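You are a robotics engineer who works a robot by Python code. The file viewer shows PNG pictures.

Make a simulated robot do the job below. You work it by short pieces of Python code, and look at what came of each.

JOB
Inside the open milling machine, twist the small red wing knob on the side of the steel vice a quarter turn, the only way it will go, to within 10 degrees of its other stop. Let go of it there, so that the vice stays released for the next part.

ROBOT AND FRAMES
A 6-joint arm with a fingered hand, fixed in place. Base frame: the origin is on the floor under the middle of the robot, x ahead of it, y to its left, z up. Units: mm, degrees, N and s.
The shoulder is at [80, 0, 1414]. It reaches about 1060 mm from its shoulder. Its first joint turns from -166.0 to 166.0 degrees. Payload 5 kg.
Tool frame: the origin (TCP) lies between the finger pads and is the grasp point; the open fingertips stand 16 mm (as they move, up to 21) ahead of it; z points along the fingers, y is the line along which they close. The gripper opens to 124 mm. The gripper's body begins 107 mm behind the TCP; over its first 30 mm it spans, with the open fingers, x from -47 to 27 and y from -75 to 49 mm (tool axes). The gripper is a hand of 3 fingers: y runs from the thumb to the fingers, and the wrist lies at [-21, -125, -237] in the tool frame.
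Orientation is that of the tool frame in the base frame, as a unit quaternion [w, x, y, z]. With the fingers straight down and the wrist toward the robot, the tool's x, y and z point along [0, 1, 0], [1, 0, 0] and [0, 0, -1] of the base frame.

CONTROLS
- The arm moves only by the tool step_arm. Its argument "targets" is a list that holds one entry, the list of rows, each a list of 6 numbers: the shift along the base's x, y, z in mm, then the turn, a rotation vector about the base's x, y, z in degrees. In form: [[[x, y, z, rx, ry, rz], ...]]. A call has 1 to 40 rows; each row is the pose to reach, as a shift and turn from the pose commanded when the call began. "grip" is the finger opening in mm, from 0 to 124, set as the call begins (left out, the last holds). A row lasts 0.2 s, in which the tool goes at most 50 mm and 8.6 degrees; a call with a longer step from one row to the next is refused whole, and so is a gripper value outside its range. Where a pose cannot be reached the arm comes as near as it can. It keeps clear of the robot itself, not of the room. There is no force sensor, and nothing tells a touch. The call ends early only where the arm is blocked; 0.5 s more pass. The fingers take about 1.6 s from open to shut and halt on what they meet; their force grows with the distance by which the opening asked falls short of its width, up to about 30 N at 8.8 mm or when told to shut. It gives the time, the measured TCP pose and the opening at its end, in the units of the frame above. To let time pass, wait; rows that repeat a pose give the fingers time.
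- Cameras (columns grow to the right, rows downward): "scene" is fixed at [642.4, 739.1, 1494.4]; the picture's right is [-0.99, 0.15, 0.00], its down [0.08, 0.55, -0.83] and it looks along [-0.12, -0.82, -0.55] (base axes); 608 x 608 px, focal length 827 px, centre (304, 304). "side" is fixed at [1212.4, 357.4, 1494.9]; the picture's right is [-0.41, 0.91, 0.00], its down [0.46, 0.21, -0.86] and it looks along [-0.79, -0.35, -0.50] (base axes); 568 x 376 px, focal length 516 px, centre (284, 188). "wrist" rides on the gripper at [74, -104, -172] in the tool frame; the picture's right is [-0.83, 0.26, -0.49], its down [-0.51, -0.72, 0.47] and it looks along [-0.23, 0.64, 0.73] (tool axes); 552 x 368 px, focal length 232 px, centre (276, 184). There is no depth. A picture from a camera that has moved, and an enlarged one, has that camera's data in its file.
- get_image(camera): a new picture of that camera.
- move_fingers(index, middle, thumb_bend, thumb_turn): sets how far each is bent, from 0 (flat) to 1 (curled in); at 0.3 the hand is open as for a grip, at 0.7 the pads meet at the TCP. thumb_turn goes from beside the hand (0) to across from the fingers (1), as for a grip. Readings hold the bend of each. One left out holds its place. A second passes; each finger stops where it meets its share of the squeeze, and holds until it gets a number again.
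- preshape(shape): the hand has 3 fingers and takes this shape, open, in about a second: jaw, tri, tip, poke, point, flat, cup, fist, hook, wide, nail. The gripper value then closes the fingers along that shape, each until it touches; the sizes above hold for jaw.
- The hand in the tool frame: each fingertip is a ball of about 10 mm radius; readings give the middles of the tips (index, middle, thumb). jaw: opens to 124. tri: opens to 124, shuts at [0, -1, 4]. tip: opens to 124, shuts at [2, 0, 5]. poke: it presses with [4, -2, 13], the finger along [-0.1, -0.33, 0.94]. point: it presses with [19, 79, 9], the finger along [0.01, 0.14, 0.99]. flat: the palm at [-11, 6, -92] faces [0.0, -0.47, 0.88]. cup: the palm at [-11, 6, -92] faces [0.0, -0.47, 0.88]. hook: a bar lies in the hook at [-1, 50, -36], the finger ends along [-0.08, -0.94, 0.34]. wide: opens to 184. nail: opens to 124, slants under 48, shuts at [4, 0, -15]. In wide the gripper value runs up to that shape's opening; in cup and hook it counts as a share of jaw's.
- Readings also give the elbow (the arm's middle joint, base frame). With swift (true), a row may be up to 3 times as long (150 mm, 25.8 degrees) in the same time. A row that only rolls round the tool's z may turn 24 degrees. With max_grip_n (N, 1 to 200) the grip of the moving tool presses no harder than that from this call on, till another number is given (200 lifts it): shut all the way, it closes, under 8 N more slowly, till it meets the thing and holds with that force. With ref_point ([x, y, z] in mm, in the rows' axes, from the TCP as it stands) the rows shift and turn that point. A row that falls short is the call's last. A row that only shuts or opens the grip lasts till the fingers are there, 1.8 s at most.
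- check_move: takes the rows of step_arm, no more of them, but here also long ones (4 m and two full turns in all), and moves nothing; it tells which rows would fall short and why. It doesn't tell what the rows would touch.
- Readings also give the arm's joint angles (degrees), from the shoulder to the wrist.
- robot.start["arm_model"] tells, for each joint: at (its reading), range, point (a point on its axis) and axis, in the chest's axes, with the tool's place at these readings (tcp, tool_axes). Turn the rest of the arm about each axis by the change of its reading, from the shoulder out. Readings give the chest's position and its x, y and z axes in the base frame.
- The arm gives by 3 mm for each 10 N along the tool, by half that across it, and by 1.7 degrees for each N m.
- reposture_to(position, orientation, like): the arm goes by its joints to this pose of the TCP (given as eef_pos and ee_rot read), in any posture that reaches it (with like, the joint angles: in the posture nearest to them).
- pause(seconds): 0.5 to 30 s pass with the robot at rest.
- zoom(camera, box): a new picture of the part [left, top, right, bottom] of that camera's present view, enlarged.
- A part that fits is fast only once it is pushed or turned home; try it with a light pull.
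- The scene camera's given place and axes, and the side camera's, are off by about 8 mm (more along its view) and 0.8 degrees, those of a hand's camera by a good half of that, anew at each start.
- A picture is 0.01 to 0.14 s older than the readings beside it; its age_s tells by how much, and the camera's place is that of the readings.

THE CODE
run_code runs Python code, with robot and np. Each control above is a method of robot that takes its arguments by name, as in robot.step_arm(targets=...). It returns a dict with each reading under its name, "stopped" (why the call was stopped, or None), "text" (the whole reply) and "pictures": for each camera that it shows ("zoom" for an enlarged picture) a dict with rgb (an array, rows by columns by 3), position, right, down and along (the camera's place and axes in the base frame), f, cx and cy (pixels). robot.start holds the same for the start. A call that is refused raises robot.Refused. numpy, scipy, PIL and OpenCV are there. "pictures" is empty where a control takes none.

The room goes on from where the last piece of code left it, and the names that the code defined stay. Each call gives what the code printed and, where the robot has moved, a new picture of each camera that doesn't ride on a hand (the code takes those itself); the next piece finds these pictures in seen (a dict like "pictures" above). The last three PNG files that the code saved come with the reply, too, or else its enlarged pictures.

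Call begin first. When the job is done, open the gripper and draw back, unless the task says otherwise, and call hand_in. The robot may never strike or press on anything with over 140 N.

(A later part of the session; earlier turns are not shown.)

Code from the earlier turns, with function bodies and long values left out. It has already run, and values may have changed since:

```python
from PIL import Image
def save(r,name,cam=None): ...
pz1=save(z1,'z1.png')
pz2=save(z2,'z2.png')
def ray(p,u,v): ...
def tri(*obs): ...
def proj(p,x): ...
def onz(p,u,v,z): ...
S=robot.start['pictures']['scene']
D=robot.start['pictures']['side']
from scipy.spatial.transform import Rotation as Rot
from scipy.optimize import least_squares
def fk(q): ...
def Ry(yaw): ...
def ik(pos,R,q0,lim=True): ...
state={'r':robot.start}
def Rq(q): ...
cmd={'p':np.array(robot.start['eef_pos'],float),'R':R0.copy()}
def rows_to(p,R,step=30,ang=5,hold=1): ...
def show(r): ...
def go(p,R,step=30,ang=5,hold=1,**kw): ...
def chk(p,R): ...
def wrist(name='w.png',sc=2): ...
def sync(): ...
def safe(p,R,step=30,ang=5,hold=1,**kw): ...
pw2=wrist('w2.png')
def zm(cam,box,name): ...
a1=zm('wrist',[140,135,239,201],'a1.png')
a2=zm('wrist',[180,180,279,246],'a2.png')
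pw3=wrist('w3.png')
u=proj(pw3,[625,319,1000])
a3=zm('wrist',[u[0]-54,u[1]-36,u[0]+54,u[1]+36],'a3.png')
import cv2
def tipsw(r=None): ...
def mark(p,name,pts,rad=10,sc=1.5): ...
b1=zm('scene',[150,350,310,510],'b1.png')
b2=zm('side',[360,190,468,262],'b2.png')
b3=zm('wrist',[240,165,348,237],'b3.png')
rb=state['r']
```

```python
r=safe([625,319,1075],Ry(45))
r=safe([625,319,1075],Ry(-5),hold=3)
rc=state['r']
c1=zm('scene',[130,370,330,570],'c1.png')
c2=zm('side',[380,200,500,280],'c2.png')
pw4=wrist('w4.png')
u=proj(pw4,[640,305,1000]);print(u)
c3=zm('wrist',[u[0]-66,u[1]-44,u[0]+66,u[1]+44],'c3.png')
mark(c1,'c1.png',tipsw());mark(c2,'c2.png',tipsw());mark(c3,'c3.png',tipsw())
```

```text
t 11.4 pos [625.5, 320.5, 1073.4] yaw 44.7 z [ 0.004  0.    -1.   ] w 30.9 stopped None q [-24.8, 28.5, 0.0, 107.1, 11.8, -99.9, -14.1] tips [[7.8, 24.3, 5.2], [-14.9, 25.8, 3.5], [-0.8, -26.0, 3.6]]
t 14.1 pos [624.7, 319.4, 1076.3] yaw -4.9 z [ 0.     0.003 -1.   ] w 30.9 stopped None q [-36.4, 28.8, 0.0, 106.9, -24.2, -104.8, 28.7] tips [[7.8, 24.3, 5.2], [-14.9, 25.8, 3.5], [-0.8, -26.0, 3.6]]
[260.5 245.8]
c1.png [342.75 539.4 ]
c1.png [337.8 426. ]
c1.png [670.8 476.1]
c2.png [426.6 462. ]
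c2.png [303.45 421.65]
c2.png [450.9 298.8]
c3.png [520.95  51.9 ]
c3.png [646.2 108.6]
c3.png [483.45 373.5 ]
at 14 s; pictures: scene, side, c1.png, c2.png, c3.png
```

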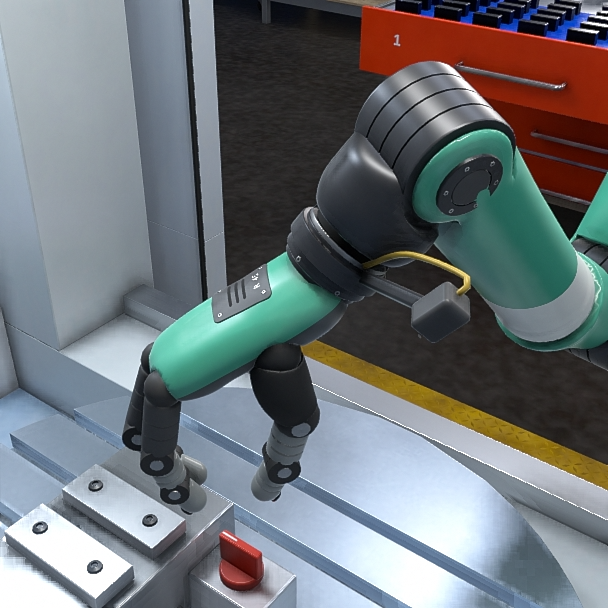

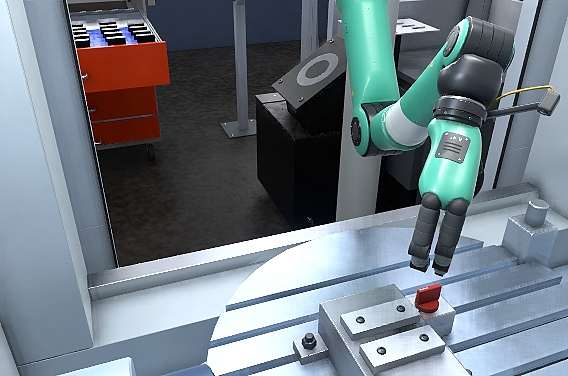

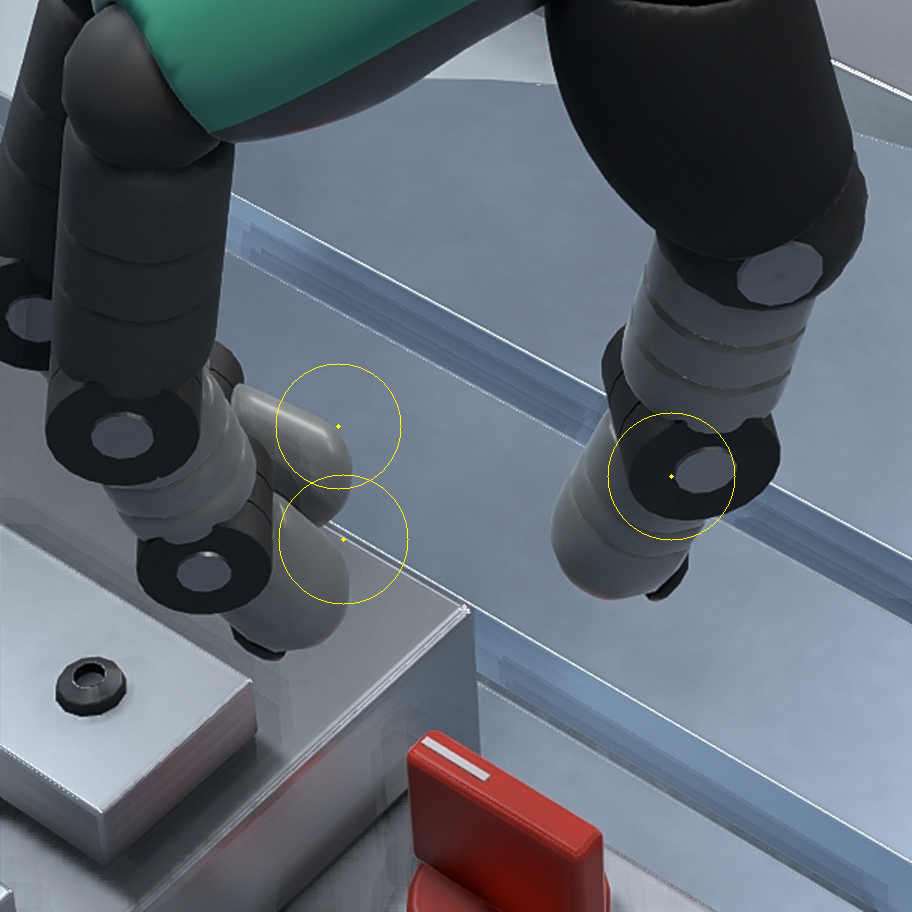

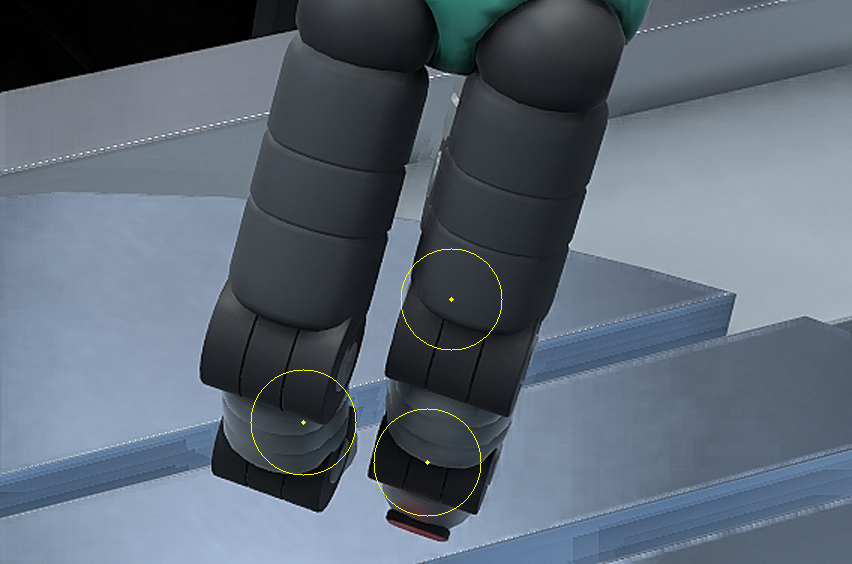

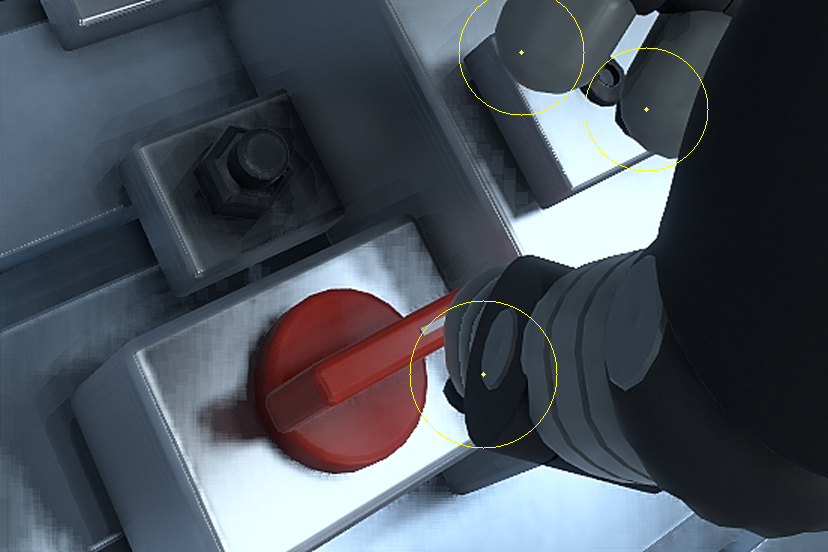

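```python
tb=tipsw(rb);tc=tipsw(rc)
def o(cam,p,u,v,s=1,w=1): return (cam,p,u/s,v/s,w)
obs={
'so':[o('S',pz1,219,225),o('D',pz2,234,116),o('W',a1,349,153),o('W',a3,366,213)],
'si':[o('S',pz1,288,265),o('D',pz2,274,108),o('W',a1,304,126),o('W',a3,319,187)],
'bc':[o('S',pz1,585,445),o('W',a1,107,186),o('W',a3,106,248),o('W',c3,135,350,1.5)],
'vc':[o('S',pz1,267,78),o('D',pz2,113,89),o('W',a1,350,299),o('W',a2,127,49)],
's1':[o('S',c1,90,675,1.5),o('D',pz2,148,197),o('W',pw2,477,328,2),o('W',c3,607,74,1.5)],
's2':[o('S',S,96,484),o('D',D,360,319),o('W',a2,505,14)],
's3':[o('S',S,95,566),o('D',pz2,258,333),o('W',pw2,500,287,2)],
's4':[o('S',S,40,526),o('D',D,381,350),o('W',pw2,557,322,2)],
'nut':[o('W',a1,376,116),o('W',a3,339,122),o('W',c3,263,152,1.5)],
}
known=[(tb[2],o('S',b1,720,352,1.5)),(tb[0],o('S',b1,523,587,1.5)),(tb[2],o('D',b2,312,250,1.5)),(tb[1],o('D',b2,390,429,1.5)),
(tb[0],o('W',b3,328,316,1.5)),(tb[1],o('W',b3,478,396,1.5)),(tc[2],o('S',c1,616,536,1.5)),(tc[0],o('S',c1,286,586,1.5)),(tc[1],o('S',c1,290,470,1.5)),(tc[0],o('D',c2,424,482,1.5))]
def corr(cam,p,X):
    i='SDW'.index(cam);t=X[6*i:6*i+3];rv=X[6*i+3:6*i+6]
    B=np.array([p['right'],p['down'],p['along']]).T
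    B2=B@Rot.from_rotvec(rv,degrees=True).as_matrix()
    q=dict(p);q['position']=p['position']+B@t;q['right'],q['down'],q['along']=B2.T;return q
def resid(ob,x,X):
    cam,p,u,v,w=ob;q=corr(cam,p,X);d=x-q['position'];z=d@q['along']
    return w*np.array([d@q['right']-z*(u-q['cx'])/q['f'],d@q['down']-z*(v-q['cy'])/q['f']])
def solve():
    names=list(obs)
    X0=np.r_[np.zeros(18),np.concatenate([tri(*[(b[1],b[2],b[3]) for b in obs[n]])[0] for n in names])]
    sig=np.array([5,5,8,.5,.5,.5]*2+[3,3,5,.3,.3,.3])
    def F(X):
        res=[X[:18]/sig]
        for j,n in enumerate(names):
            for b in obs[n]: res.append(resid(b,X[18+3*j:21+3*j],X)/.6)
        for x,b in known: res.append(resid(b,x,X)/1.0)
        return np.concatenate(res)
    s=least_squares(F,X0,loss='soft_l1');X=s.x
    print(X[:18].round(2).reshape(3,6))
    P={}
    for j,n in enumerate(names):
        P[n]=X[18+3*j:21+3*j];print(n,P[n].round(1),[resid(b,P[n],X).round(1).tolist() for b in obs[n]])
    print([resid(b,x,X).round(1).tolist() for x,b in known])
    return X,P
X,P=solve()
def T(*ob): return tri(*[(corr(b[0],b[1],X),b[2],b[3]) for b in ob])
Z1=corr('S',pz1,X);Z2=corr('D',pz2,X)
zt=P['so'][2]
print('top corners scene',[onz(Z1,u,v,zt) for u,v in [(200,237),(230,211),(417,324),(388,356)]])
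print('top corners a3',[onz(corr('W',a3,X),u,v,zt) for u,v in [(245,138),(236,155),(362,224),(372,204)]])
# finger joints in tool frame, from the scene picture c1
C1=corr('S',c1,X);Rc=Rq(rc['ee_rot']);pc=np.array(rc['eef_pos'])
def intool(u,v,x):
    o_,d=ray(C1,u/1.5,v/1.5);o_=Rc.T@(o_-pc);d=Rc.T@d;return (o_+d*(x-o_[0])/d[0]).round(1)
print('idx DIP',intool(203,572,21),'PIP',intool(122,435,25),'thumb IP',intool(704,469,12),'thumb mcp',intool(780,272,16))
```

```text
[[  6.31  -4.26   0.42   0.25   0.15   0.02]
 [  0.5   -2.72  -2.87  -0.05  -0.1   -0.19]
 [ -3.57   1.83 -10.79   0.24  -0.49   0.48]]
so [ 630.8  303.4 1009.7] [[0.1, -0.3], [0.3, 0.3], [0.1, -0.1], [-0.1, 0.2]]
si [ 621.3  313.3 1009.5] [[-0.0, 0.4], [0.1, -0.2], [-0.0, -0.0], [0.3, 0.3]]
bc [578.6 323.3 972.7] [[-0.0, 0.8], [0.0, -0.5], [0.2, -0.1], [17.4, 42.0]]
vc [621.2 265.1 998.9] [[-0.1, -0.2], [-0.2, 0.2], [-0.1, 0.0], [-0.1, -0.2]]
s1 [ 684.6  288.7 1018. ] [[0.5, -0.1], [-0.3, 0.0], [0.7, -0.2], [-0.7, 0.1]]
s2 [ 727.8  246.1 1017.7] [[-0.4, -0.1], [0.0, -0.1], [-0.3, 0.1]]
s3 [ 723.4  327.5 1017.7] [[0.2, -0.4], [-0.1, 0.6], [-0.1, -0.3]]
s4 [ 766.6  284.5 1017.9] [[-0.1, 0.2], [0.2, -0.3], [0.2, 0.4]]
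nut [663.1 341.8 966.7] [[-0.5, -0.2], [0.2, 0.6], [-0.0, -0.4]]
[[-0.8, -0.1], [-0.3, 1.1], [-0.9, 0.4], [0.6, -0.6], [-0.6, 0.9], [-1.1, -1.0], [0.6, -2.2], [0.7, -0.0], [-0.5, 0.2], [-0.0, -1.3]]
top corners scene [array([ 633.8,  305.6, 1009.7]), array([ 629. ,  301.3, 1009.7]), array([ 603.6,  326.6, 1009.7]), array([ 608.4,  331.7, 1009.7])]
top corners a3 [array([ 606.9,  330.9, 1009.7]), array([ 602.7,  327.2, 1009.7]), array([ 628.5,  301.1, 1009.7]), array([ 633.7,  305.3, 1009.7])]
idx DIP [ 21.   35.2 -12.2] PIP [ 25.   43.6 -44. ] thumb IP [ 12.  -38.7 -19.4] thumb mcp [ 16.  -49.8 -61. ]
at 14 s; pictures: none, as the robot has not moved
```

```python
obs['bc']=obs['bc'][:3]
X,P=solve()
Z1=corr('S',pz1,X);Z2=corr('D',pz2,X);C1=corr('S',c1,X)
zt=P['so'][2]
cs=[onz(Z1,u,v,zt) for u,v in [(200,237),(230,211),(417,324),(388,356)]]+[onz(corr('W',a3,X),u,v,zt) for u,v in [(245,138),(236,155),(362,224),(372,204)]]
K=np.mean(cs,0);print('K',K)
U=np.array([.7071,-.7071,0]);V=np.array([.7071,.7071,0])
def uv(x): d=np.array(x)-K;return np.array([d@U,d@V,x[2]]).round(1)
for n,x in (('jaw FL',T(o('S',c1,251,681,1.5),o('D',pz2,174,152))),('jaw BL',T(o('S',c1,102,812,1.5),o('D',pz2,239,233))),('wing foot',T(o('S',pz1,208,354),o('D',pz2,226,189))),('wing foot2',T(o('S',pz1,388,466),o('D',pz2,326,163)))):
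    print(n,x,uv(x[0]))
print('vc',uv(P['vc']),'bc',uv(P['bc']))
for rr in (rb,rc): print(fk(rr['joint angles'])[0]-rr['eef_pos'])
def Rt(yaw,a=0,b=0):
    # a: fingers lean toward tool +y ; b: lean toward tool +x
    return Ry(yaw)@Rot.from_euler('x',-a,degrees=True).as_matrix()@Rot.from_euler('y',b,degrees=True).as_matrix()
print(Rt(0,10,0)[:,2],Rt(0,0,10)[:,2])
for a,b in ((0,0),(8,0),(15,0),(8,-6),(8,-10),(0,-10)):
  out=[]
  for yaw in (-50,45,140):
    q=rc['joint angles']
    for yy in np.linspace(0,yaw,5): q,e=ik(np.array([618,316,998.]),Rt(yy,a,b),q,lim=False)
    out.append((yaw,q[5],q[4],q[6]))
  print(a,b,out)
```

```text
[[  4.66  -3.84   0.47   0.32   0.28  -0.25]
 [  0.25  -1.79  -3.08   0.02  -0.09  -0.24]
 [ -3.79   1.41 -11.13   0.11  -0.55   0.56]]
so [ 630.1  303.3 1009.5] [[0.1, -0.2], [0.2, 0.2], [0.1, -0.0], [-0.0, 0.2]]
si [ 620.7  313.2 1009.4] [[0.0, 0.5], [0.1, -0.3], [0.0, 0.0], [0.3, 0.2]]
bc [577.5 322.7 973.3] [[0.2, 0.1], [-0.1, -0.2], [0.3, 0.3]]
vc [620.5 265.  998.8] [[0.0, -0.0], [-0.1, 0.1], [-0.0, 0.0], [-0.0, -0.2]]
s1 [ 684.1  288.7 1017.7] [[0.4, -0.0], [-0.3, 0.1], [0.8, -0.3], [-0.3, 0.2]]
s2 [ 727.3  246.  1017.2] [[-0.3, -0.1], [0.0, -0.0], [-0.4, 0.1]]
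s3 [ 722.8  327.4 1017.2] [[0.2, -0.5], [-0.1, 0.7], [-0.1, -0.3]]
s4 [ 766.1  284.5 1017.2] [[-0.2, 0.1], [0.2, -0.2], [0.1, 0.3]]
nut [662.9 342.1 965.7] [[-0.4, -0.1], [0.1, 0.4], [-0.0, -0.4]]
[[-0.9, 0.1], [-0.5, 1.2], [-0.9, 0.6], [0.7, -0.5], [-0.1, 0.8], [-0.6, -1.2], [0.4, -2.0], [0.4, -0.0], [-0.8, 0.2], [-0.0, -1.2]]
K [ 617.6875  316.05   1009.5   ]
jaw FL (array([ 658.3,  290.8, 1014.2]), [0.2, 0.2]) [  46.6   10.9 1014.2]
jaw BL (array([ 683. ,  314.7, 1013.8]), [0.2, 0.2]) [  47.1   45.2 1013.8]
wing foot (array([633.2, 304.9, 983.4]), [0.3, 0.3]) [ 18.9   3.1 983.4]
wing foot2 (array([608.4, 330.1, 983.4]), [0.2, 0.2]) [-16.5   3.4 983.4]
vc [ 38.1 -34.1 998.8] bc [-33.1 -23.7 973.3]
[ 1.64745069 -0.47840841 -7.81695436]
[ 0.94742479  0.65211334 -9.05390879]
[ 0.17364818  0.         -0.98480775] [ 0.          0.17364818 -0.98480775]
0 0 [(-50, np.float64(-114.9), np.float64(-41.5), np.float64(72.1)), (45, np.float64(-92.0), np.float64(12.1), np.float64(-16.1)), (140, np.float64(-121.3), np.float64(38.2), np.float64(-102.2))]
8 0 [(-50, np.float64(-112.6), np.float64(-49.7), np.float64(72.9)), (45, np.float64(-83.8), np.float64(15.3), np.float64(-17.4)), (140, np.float64(-120.5), np.float64(44.8), np.float64(-103.6))]
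15 0 [(-50, np.float64(-110.5), np.float64(-56.5), np.float64(74.2)), (45, np.float64(-75.8), np.float64(18.4), np.float64(-19.3)), (140, np.float64(-119.6), np.float64(49.7), np.float64(-105.9))]
8 -6 [(-50, np.float64(-115.4), np.float64(-50.5), np.float64(70.6)), (45, np.float64(-82.5), np.float64(8.7), np.float64(-18.1)), (140, np.float64(-119.3), np.float64(47.5), np.float64(-104.2))]
8 -10 [(-50, np.float64(-117.1), np.float64(-50.9), np.float64(69.2)), (45, np.float64(-81.5), np.float64(4.2), np.float64(-18.5)), (140, np.float64(-118.1), np.float64(49.2), np.float64(-104.9))]
0 -10 [(-50, np.float64(-119.1), np.float64(-43.1), np.float64(67.9)), (45, np.float64(-90.1), np.float64(1.8), np.float64(-18.6)), (140, np.float64(-118.6), np.float64(42.2), np.float64(-104.7))]
at 14 s; pictures: none, as the robot has not moved
```

```python
for a,b in ((0,-20),(0,-30),(10,-20),(10,-30),(20,-15),(25,0),(-10,0),(-10,-15),(5,0)):
  out=[]
  for yaw in (-50,45,120,137):
    q=rc['joint angles']
    for yy in np.linspace(0,yaw,5): q,e=ik(np.array([618,316,996.]),Rt(yy,a,b),q,lim=False)
    out.append((yaw,float(q[5])))
  print(a,b,out)
```

```text
0 -20 [(-50, -121.7), (45, -87.0), (120, -105.3), (137, -113.0)]
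0 -30 [(-50, -122.8), (45, -83.3), (120, -98.8), (137, -107.7)]
10 -20 [(-50, -119.8), (45, -75.8), (120, -103.1), (137, -112.3)]
10 -30 [(-50, -121.4), (45, -72.3), (120, -96.5), (137, -107.0)]
20 -15 [(-50, -116.3), (45, -64.3), (120, -103.9), (137, -113.8)]
25 0 [(-50, -107.9), (45, -62.9), (120, -110.5), (137, -116.8)]
-10 0 [(-50, -117.5), (45, -100.3), (120, -116.1), (137, -120.8)]
-10 -15 [(-50, -122.6), (45, -97.6), (120, -110.1), (137, -115.8)]
5 0 [(-50, -113.3), (45, -86.7), (120, -113.6), (137, -119.7)]
at 14 s; pictures: none, as the robot has not moved
```

```python
def pose(yaw,h,a=5,b=0,xo=-3.5):
    # the tool point (xo,0,4.5) lies on the knob's axis at height h
    R=Rt(yaw,a,b);return np.array([K[0],K[1],h])-R@np.array([xo,0,4.5]),R
r=safe(*pose(44.7,1070))
r=safe(*pose(44.7,1030),step=15,hold=2)
def look(tag='d',wr=True):
    s=zm('scene',[150,468,290,608],tag+'1.png')
    d=zm('side',[375,255,480,325],tag+'2.png')
    w=zm('wrist',[235,180,343,252],tag+'3.png') if wr else None
    return s,d,w
d1,d2,d3=look()
print([uv(t) for t in tipsw()])
```

```text
t 16.7 pos [615.4, 319.5, 1075.5] yaw 44.8 z [ 0.065  0.064 -0.996] w 30.9 stopped None q [-24.2, 24.5, 0.0, 112.0, 13.6, -96.0, -14.1] tips [[7.8, 24.3, 5.2], [-14.9, 25.8, 3.5], [-0.8, -26.0, 3.6]]
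t 17.7 pos [615.3, 318.8, 1032.8] yaw 44.7 z [ 0.066  0.064 -0.996] w 30.9 stopped None q [-24.3, 21.1, 0.0, 109.8, 13.5, -90.6, -15.3] tips [[7.8, 24.3, 5.2], [-14.9, 25.8, 3.5], [-0.8, -26.0, 3.6]]
[array([ -11.3,   25. , 1029.8]), array([  11.4,   26.2, 1031.7]), array([  -3. ,  -25.3, 1026.8])]
at 18 s; pictures: scene, side, d1.png, d2.png, d3.png
```

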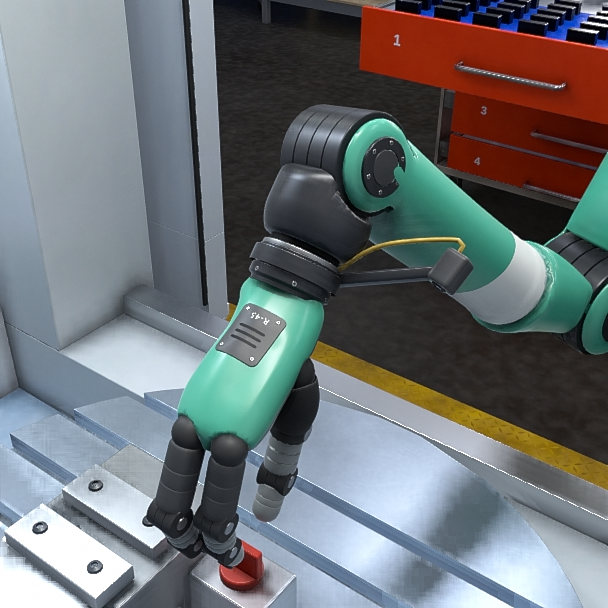

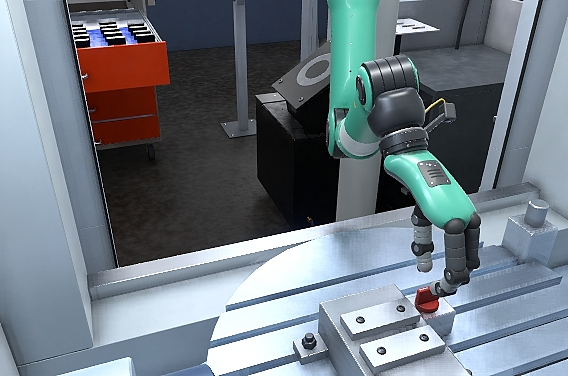

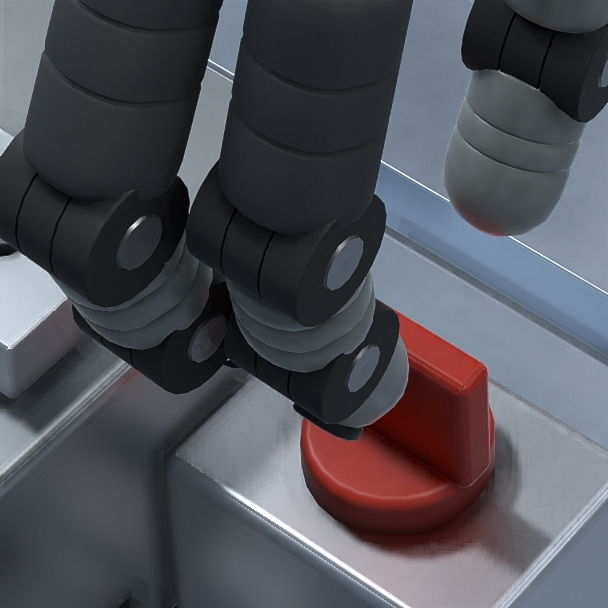

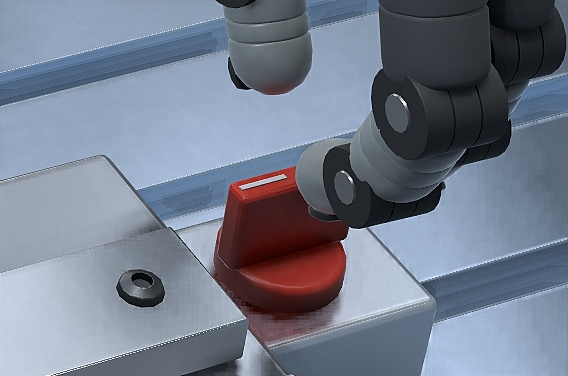

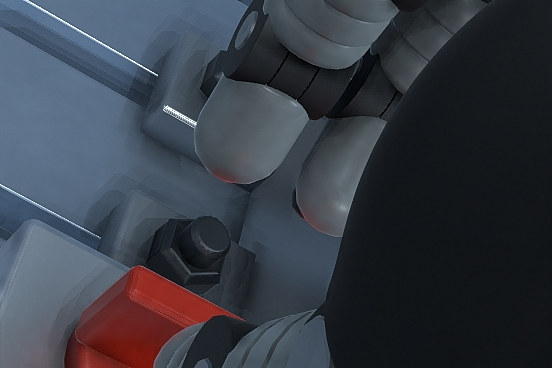

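```python
r=safe(*pose(44.7,1001),step=6,hold=2)
print([uv(t) for t in tipsw()])
e1,e2,e3=look('e')
mark(corr('S',e1,X),'e1.png',tipsw(),sc=1);mark(corr('D',e2,X),'e2.png',tipsw(),sc=1)
```

```text
t 19.2 pos [615.3, 318.7, 1005.4] yaw 44.7 z [ 0.067  0.063 -0.996] w 30.9 stopped None q [-24.2, 18.9, 0.0, 108.0, 13.5, -86.7, -16.3] tips [[7.8, 24.3, 5.2], [-14.9, 25.8, 3.5], [-0.8, -26.0, 3.6]]
[array([ -11.2,   24.9, 1002.4]), array([  11.5,   26.1, 1004.3]), array([ -2.9, -25.4, 999.4])]
e1.png [353.2 482.5]
e1.png [246.1 413.9]
e1.png [502.7 283.4]
e2.png [388.5 243. ]
e2.png [317.8 261.8]
e2.png [249.4 139.1]
at 19 s; pictures: scene, side, e3.png, e1.png, e2.png
```

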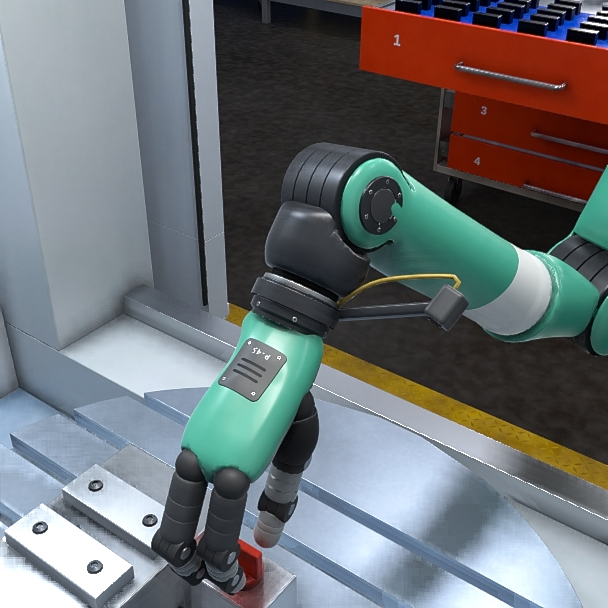

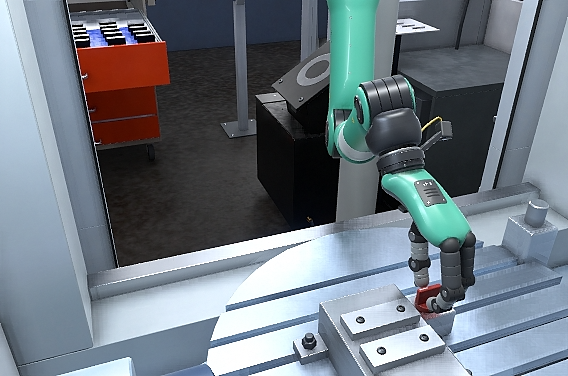

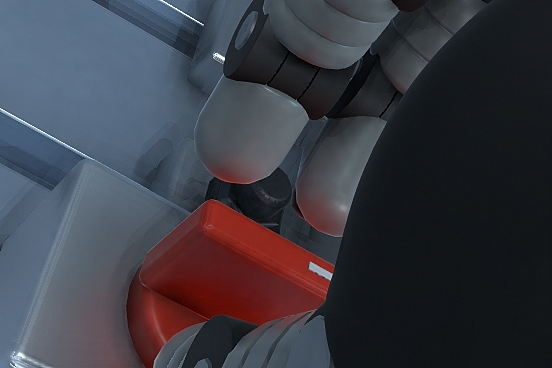

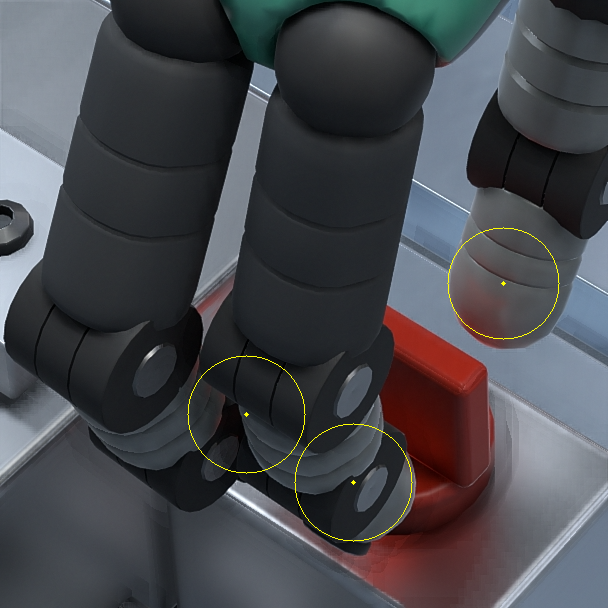

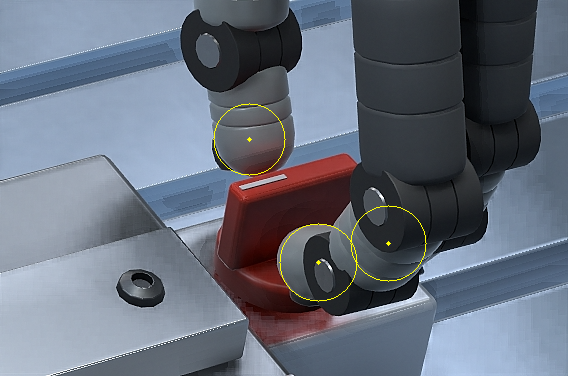

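```python
r=safe(*pose(44.7,1000),hold=1)
r=safe(*pose(44.7,1000),hold=8,grip=0,max_grip_n=8)
r=robot.pause(seconds=0.5);state['r']=r;show(r)
print([uv(t) for t in tipsw()])
f1,f2,f3=look('f')
```

```text
t 19.7 pos [615.4, 318.7, 1005.3] yaw 44.7 z [ 0.067  0.063 -0.996] w 30.9 stopped None q [-24.2, 18.8, 0.0, 108.0, 13.5, -86.6, -16.3] tips [[7.8, 24.3, 5.2], [-14.9, 25.8, 3.5], [-0.8, -26.0, 3.6]]
t 23.1 pos [614.4, 319.1, 1004.4] yaw 44.4 z [ 0.065  0.062 -0.996] w 4.8 stopped None q [-24.3, 18.8, 0.0, 107.9, 13.5, -86.5, -16.2] tips [[8.5, 10.6, 5.6], [-14.6, 11.3, 3.6], [0.3, -14.0, 3.5]]
t 23.6 pos [614.4, 319.1, 1004.4] yaw 44.4 z [ 0.065  0.062 -0.996] w 4.8 stopped None q [-24.3, 18.8, 0.0, 107.9, 13.5, -86.5, -16.2] tips [[8.5, 10.6, 5.6], [-14.6, 11.3, 3.6], [0.3, -14.0, 3.5]]
[array([-12.9,  11. , 999.8]), array([  10.2,   11.3, 1001.8]), array([ -4.9, -13.8, 999.7])]
at 24 s; pictures: scene, side, f1.png, f2.png, f3.png
```

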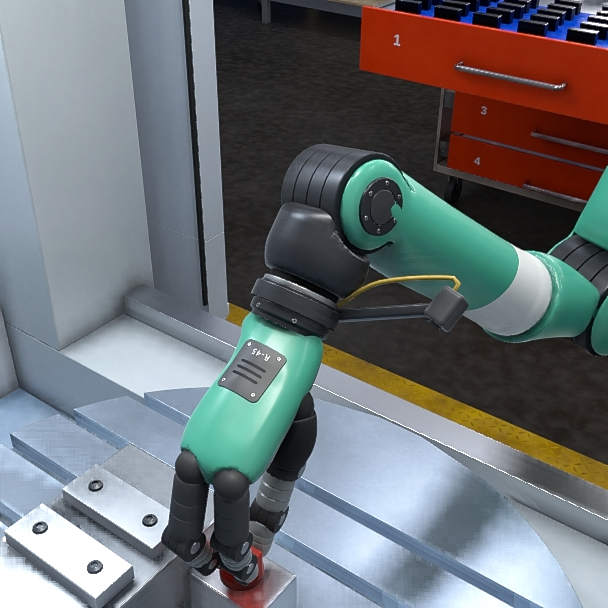

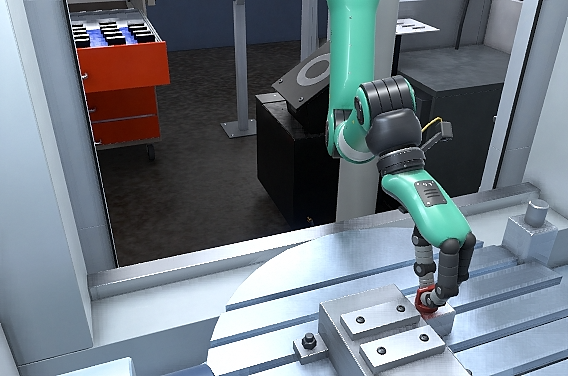

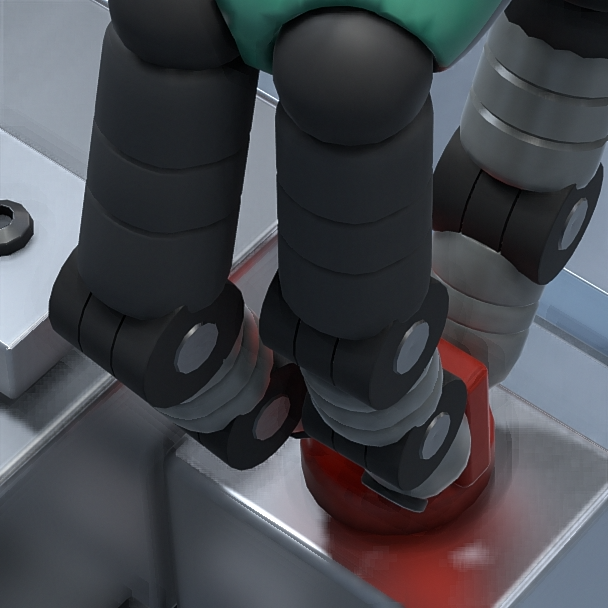

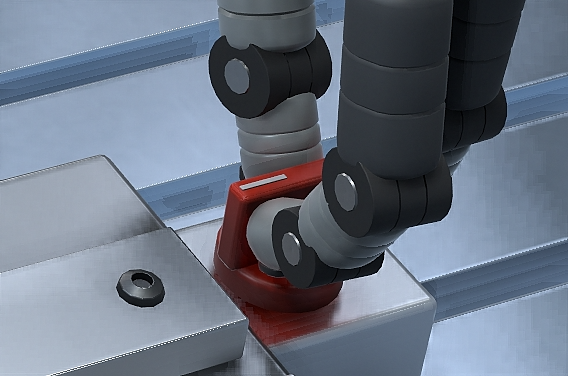

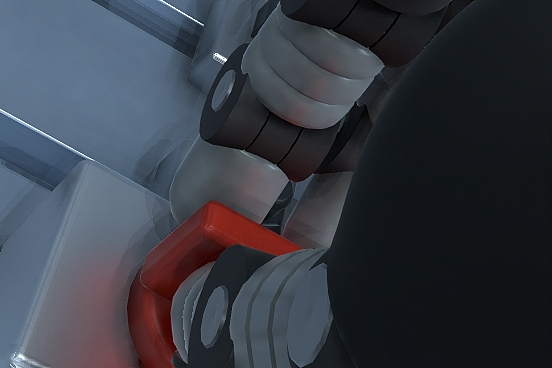

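```python
K0=K.copy()
def stripe(p):
    q=corr('D',p,X);im=p['rgb'].astype(int)
    red=((im[...,0]>im[...,1]*1.8)&(im[...,0]>90)).astype(np.uint8)
    wh=((im.min(2)>170)).astype(np.uint8)
    n,lab,st,ce=cv2.connectedComponentsWithStats(wh)
    best=None
    for i in range(1,n):
        if st[i,4]<30 or st[i,4]>3000: continue
        m=(lab==i).astype(np.uint8);ring=(cv2.dilate(m,np.ones((9,9)))>0)&~(cv2.dilate(m,np.ones((5,5)))>0)
        fr=red[ring].mean()
        if fr>.5 and (best is None or st[i,4]>best[0]): best=(st[i,4],i)
    if best is None: return None
    vv,uu=np.nonzero(lab==best[1]);pts=np.array([onz(q,a+.5,b+.5,zt) for a,b in zip(uu,vv)])[:,:2]
    c=pts.mean(0);e=np.linalg.svd(pts-c,full_matrices=False)[2][0]
    if e@(c-K0[:2])<0:e=-e
    return dict(n=int(best[0]),c=c.round(1),dir=round(np.degrees(np.arctan2(e[1],e[0])),1),pol=round(np.degrees(np.arctan2(*(c-K0[:2])[::-1])),1))
print('start',stripe(pz2),stripe(e2),stripe(f2))
r=safe(*pose(40.7,1000),hold=0)
r=safe(*pose(36.7,1000),hold=2)
print([uv(t) for t in tipsw()])
g1,g2,g3=look('g');print(stripe(g2))
```

```text
start {'n': 158, 'c': array([625.8, 308.1]), 'dir': np.float64(-45.5), 'pol': np.float64(-44.6)} {'n': 175, 'c': array([625.9, 308. ]), 'dir': np.float64(-45.4), 'pol': np.float64(-44.4)} None
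t 24.2 pos [614.7, 319.2, 1004.5] yaw 40.7 z [ 0.069  0.059 -0.996] w 5.3 stopped None q [-25.3, 18.4, 0.0, 108.7, 10.3, -86.0, -12.2] tips [[8.4, 8.9, 5.5], [-16.1, 11.7, 4.5], [0.3, -14.0, 3.5]]
t 24.8 pos [614.8, 319.6, 1004.7] yaw 36.9 z [ 0.072  0.055 -0.996] w 5.3 stopped None q [-26.4, 18.0, 0.0, 109.3, 7.0, -85.6, -8.3] tips [[8.0, 7.5, 5.4], [-16.1, 11.7, 4.5], [0.3, -14.0, 3.5]]
[array([ -11.4,    9.5, 1000. ]), array([  13.1,   10.1, 1001.3]), array([ -6.8, -13. , 999.9])]
{'n': 50, 'c': array([628.6, 305.2]), 'dir': np.float64(-44.9), 'pol': np.float64(-44.9)}
at 25 s; pictures: scene, side, g1.png, g2.png, g3.png
```

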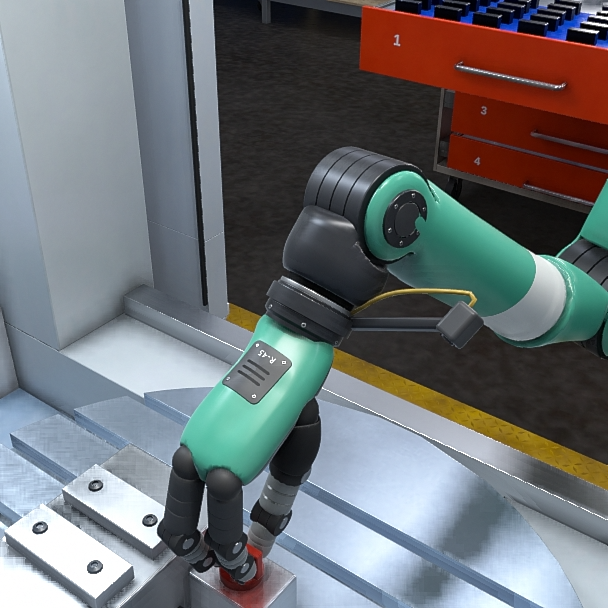

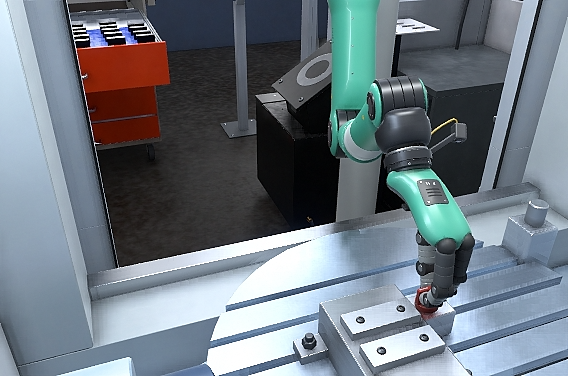

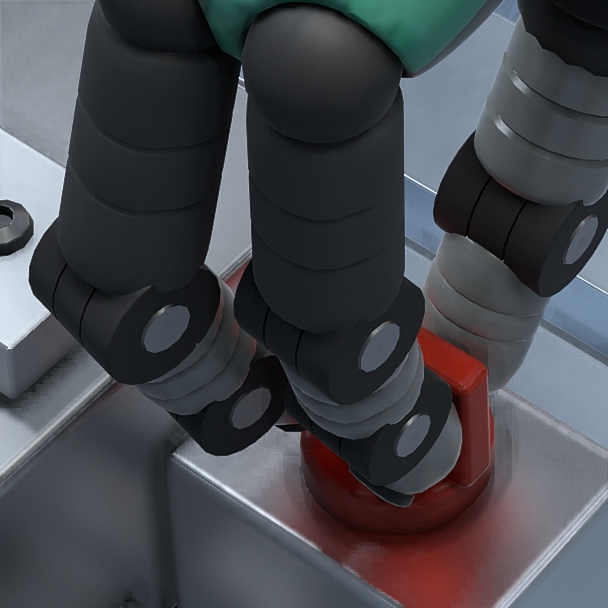

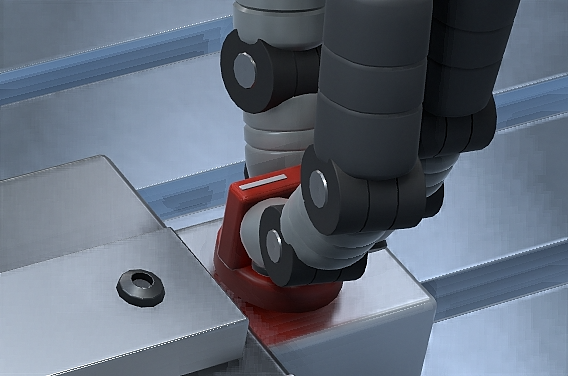

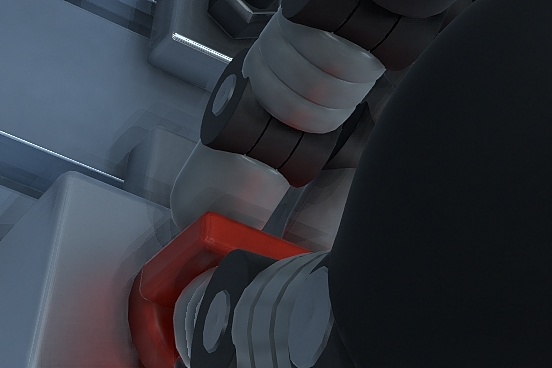

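```python
def stripe(p,th=None):
    q=corr('D',p,X);im=p['rgb'].astype(int)
    red=((im[...,0]>im[...,1]*1.6)&(im[...,0]>60)).astype(np.uint8)
    wh=((im.min(2)>110)&(im.max(2)-im.min(2)<60)).astype(np.uint8)
    n,lab,st,ce=cv2.connectedComponentsWithStats(wh)
    best=None
    for i in range(1,n):
        if st[i,4]<30 or st[i,4]>3000: continue
        m=(lab==i).astype(np.uint8);ring=(cv2.dilate(m,np.ones((9,9)))>0)&~(cv2.dilate(m,np.ones((5,5)))>0)
        fr=red[ring].mean()
        if fr>.5 and (best is None or st[i,4]>best[0]): best=(st[i,4],i)
    if best is None: return None
    vv,uu=np.nonzero(lab==best[1]);pts=np.array([onz(q,a+.5,b+.5,zt) for a,b in zip(uu,vv)])[:,:2]
    c=pts.mean(0);e=np.linalg.svd(pts-c,full_matrices=False)[2][0]
    if e@(c-K0[:2])<0:e=-e
    return dict(n=int(best[0]),c=c.round(1),dir=round(float(np.degrees(np.arctan2(e[1],e[0]))),1),pol=round(float(np.degrees(np.arctan2(*(c-K0[:2])[::-1]))),1))
print('start',stripe(pz2),stripe(f2),stripe(g2))
for y in (41,45,49): r=safe(*pose(y,1000),hold=0)
r=safe(*pose(54.7,1000),ang=3,hold=2)
print([uv(t) for t in tipsw()])
g1,g2,g3=look('g');print(stripe(g2))
```

```text
start {'n': 164, 'c': array([625.9, 308. ]), 'dir': -45.3, 'pol': -44.3} {'n': 205, 'c': array([625.8, 308.1]), 'dir': -45.0, 'pol': -44.4} {'n': 206, 'c': array([625.9, 308. ]), 'dir': -45.3, 'pol': -44.5}
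t 25.4 pos [616.1, 319.7, 1004.7] yaw 41.0 z [ 0.068  0.063 -0.996] w 5.6 stopped None q [-25.2, 18.4, 0.0, 108.6, 10.5, -85.9, -12.5] tips [[7.9, 9.3, 4.7], [-15.7, 11.3, 3.7], [0.3, -14.0, 3.5]]
t 25.9 pos [615.7, 319.4, 1004.8] yaw 44.9 z [ 0.066  0.066 -0.996] w 5.9 stopped None q [-24.1, 18.8, 0.0, 107.9, 13.8, -86.5, -16.6] tips [[7.6, 10.6, 4.9], [-15.7, 11.3, 3.7], [-0.1, -13.7, 3.4]]
t 26.5 pos [615.9, 319.3, 1004.6] yaw 49.0 z [ 0.063  0.07  -0.996] w 5.9 stopped None q [-23.1, 19.4, 0.0, 106.9, 17.0, -87.0, -20.5] tips [[7.6, 10.6, 4.9], [-15.2, 9.7, 4.7], [-0.1, -13.7, 3.4]]
t 27.4 pos [615.8, 318.0, 1005.8] yaw 54.4 z [ 0.057  0.078 -0.995] w 5.2 stopped None q [-21.8, 20.4, 0.0, 105.4, 21.4, -88.2, -26.0] tips [[7.6, 10.6, 4.9], [-15.2, 9.7, 4.7], [-0.1, -13.7, 3.4]]
[array([ -12. ,    9.7, 1001.9]), array([  10.6,   12.5, 1002.1]), array([-4.0000e-01, -1.3100e+01,  1.0011e+03])]
{'n': 203, 'c': array([626.4, 308.8]), 'dir': -40.0, 'pol': -39.8}
at 27 s; pictures: scene, side, g1.png, g2.png, g3.png
```

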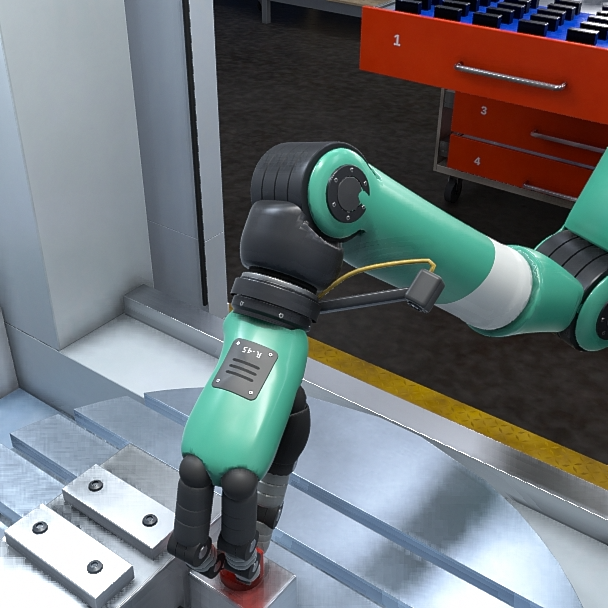

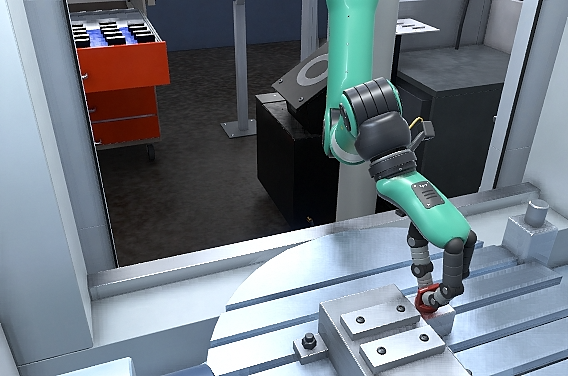

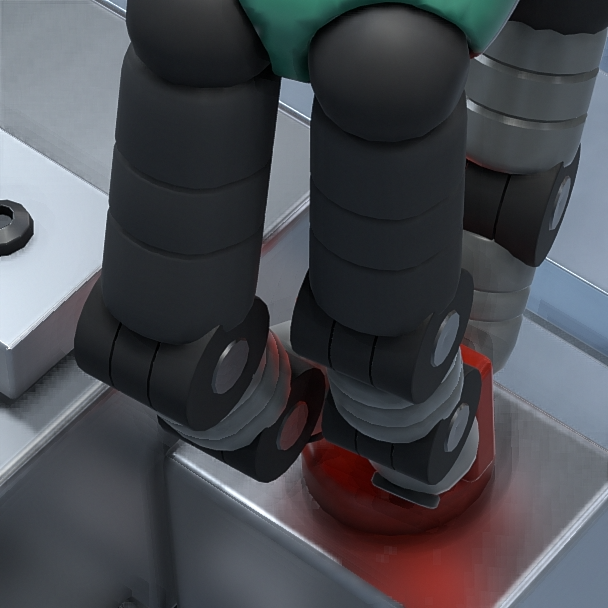

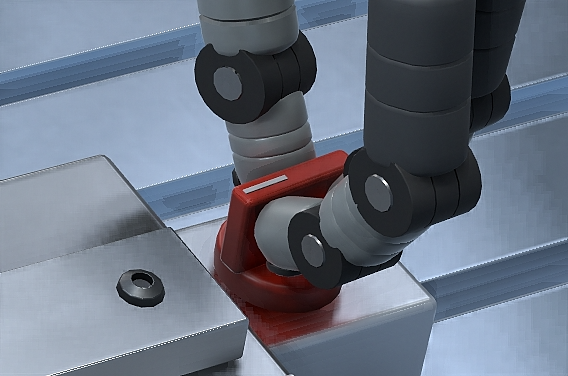

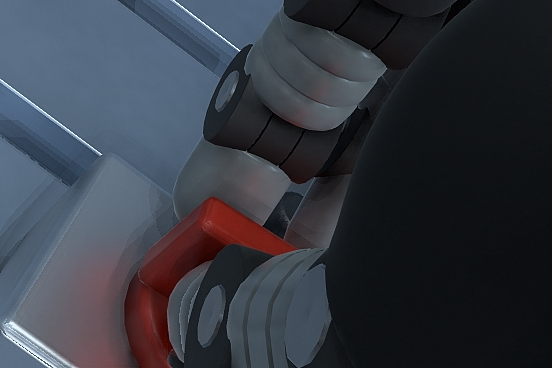

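```python
def rows_path(poses):
    return [[float(a) for a in np.r_[p-cmd['p'],Rot.from_matrix(R@cmd['R'].T).as_rotvec(degrees=True)]] for p,R in poses]
def chkp(poses):
    return robot.check_move(targets=[rows_path(poses)])['text']
ys=np.arange(58,146,3.)
print(list(enumerate(ys,1)))
for a,b in ((5,0),(5,-10),(5,-15),(5,-20),(5,-25),(0,-25),(12,-20),(15,-10),(25,0)):
    ps=[pose(y,1001,a=5+(a-5)*min(1,(i+1)/8),b=b*min(1,(i+1)/8)) for i,y in enumerate(ys)]
    print(a,b,chkp(ps).split('\n')[0])
```

```text
[(1, np.float64(58.0)), (2, np.float64(61.0)), (3, np.float64(64.0)), (4, np.float64(67.0)), (5, np.float64(70.0)), (6, np.float64(73.0)), (7, np.float64(76.0)), (8, np.float64(79.0)), (9, np.float64(82.0)), (10, np.float64(85.0)), (11, np.float64(88.0)), (12, np.float64(91.0)), (13, np.float64(94.0)), (14, np.float64(97.0)), (15, np.float64(100.0)), (16, np.float64(103.0)), (17, np.float64(106.0)), (18, np.float64(109.0)), (19, np.float64(112.0)), (20, np.float64(115.0)), (21, np.float64(118.0)), (22, np.float64(121.0)), (23, np.float64(124.0)), (24, np.float64(127.0)), (25, np.float64(130.0)), (26, np.float64(133.0)), (27, np.float64(136.0)), (28, np.float64(139.0)), (29, np.float64(142.0)), (30, np.float64(145.0))]
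5 0 would fall short: row 24, 25, 26, 27, 28, 29, 30 (row 24: joint 5 at its end (1 is at the shoulder); short by 2.0 mm and 3.0 degrees; no clear posture reaches the last pose from here; it does with the tool turned by [24.0, -17.0, -3.0] degrees about the base axes)
5 -10 would fall short: row 27, 28, 29, 30 (row 27: joint 5 at its end (1 is at the shoulder); short by 2.0 mm and 3.0 degrees; no clear posture reaches the last pose from here; it does with the tool turned by [12.0, -9.0, -1.0] degrees about the base axes)
5 -15 would fall short: row 29, 30 (row 29: joint 5 at its end (1 is at the shoulder); short by 2.0 mm and 4.0 degrees; no clear posture reaches the last pose from here; it does with the tool turned by [12.0, -9.0, -1.0] degrees about the base axes)
5 -20 would fall short: row 30 (row 30: joint 5 at its end (1 is at the shoulder); short by 1.0 mm and 3.0 degrees; no clear posture reaches the last pose from here; it does with the tool turned by [-8.0, -11.0, -5.0] degrees about the base axes)
5 -25 every row is in reach
0 -25 every row is in reach
12 -20 every row is in reach
15 -10 would fall short: row 28, 29, 30 (row 28: joint 5 at its end (1 is at the shoulder); short by 2.0 mm and 4.0 degrees; no clear posture reaches the last pose from here; it does with the tool turned by [12.0, -8.0, -4.0] degrees about the base axes)
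25 0 would fall short: row 26, 27, 28, 29, 30 (row 26: joint 5 at its end (1 is at the shoulder); short by 2.0 mm and 3.0 degrees; no clear posture reaches the last pose from here; it does with the tool turned by [22.0, -16.0, -13.0] degrees about the base axes)
at 27 s; pictures: scene, side
```

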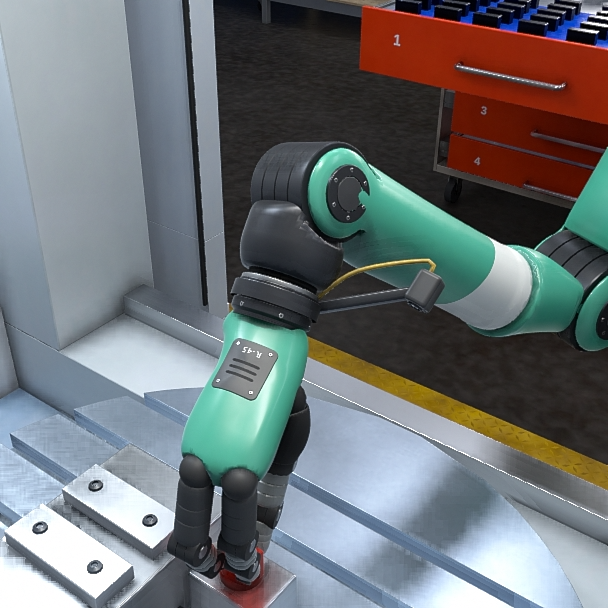

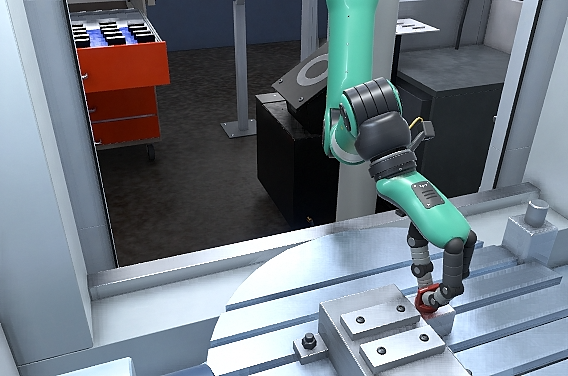

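```python
def run(poses,hold=2,**kw):
    t=chkp(poses)
    if 'would fall short' in t: print('NOT MOVED',t);raise RuntimeError('short')
    rows=rows_path(poses);rows+=[rows[-1]]*hold
    r=robot.step_arm(targets=[rows],**kw)
    cmd['p']=np.array(poses[-1][0],float);cmd['R']=poses[-1][1].copy();state['r']=r;show(r)
    if r['stopped'] or np.linalg.norm(np.array(r['eef_pos'])-cmd['p'])>4: print(r['text'])
    print([uv(t) for t in tipsw()])
    return r
r=run([pose(y,1000) for y in np.arange(57,76,3.)],grip=0,max_grip_n=12)
g1,g2,g3=look('g',wr=False);print(stripe(g2))
r=run([pose(y,1000) for y in np.arange(78,97,3.)])
g1,g2,g3=look('h');print(stripe(g2))
```

```text
t 29.3 pos [616.0, 317.1, 1004.2] yaw 74.7 z [ 0.028  0.087 -0.996] w 4.3 stopped None q [-18.3, 25.3, 0.0, 97.6, 34.2, -95.0, -44.8] tips [[9.8, 10.5, 4.6], [-14.5, 9.4, 3.8], [0.6, -13.3, 2.3]]
[array([ -15.8,    4.2, 1000.5]), array([   5.9,   15.2, 1001.3]), array([   4. ,  -12.1, 1000.7])]
{'n': 196, 'c': array([628.5, 312.1]), 'dir': -18.4, 'pol': -20.0}
t 31.2 pos [613.9, 315.9, 1005.6] yaw 95.9 z [-0.009  0.094 -0.996] w 4.3 stopped None q [-16.8, 31.9, 0.0, 86.4, 43.0, -103.7, -62.8] tips [[9.8, 10.5, 4.6], [-14.5, 9.4, 3.8], [0.5, -14.4, 2.7]]
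[array([ -17.2,   -3.5, 1002. ]), array([-9.0000e-01,  1.4600e+01,  1.0027e+03]), array([   8. ,  -12.1, 1001.6])]
{'n': 196, 'c': array([628.9, 315.8]), 'dir': 2.0, 'pol': -1.4}
at 31 s; pictures: scene, side, h1.png, h2.png, h3.png
```

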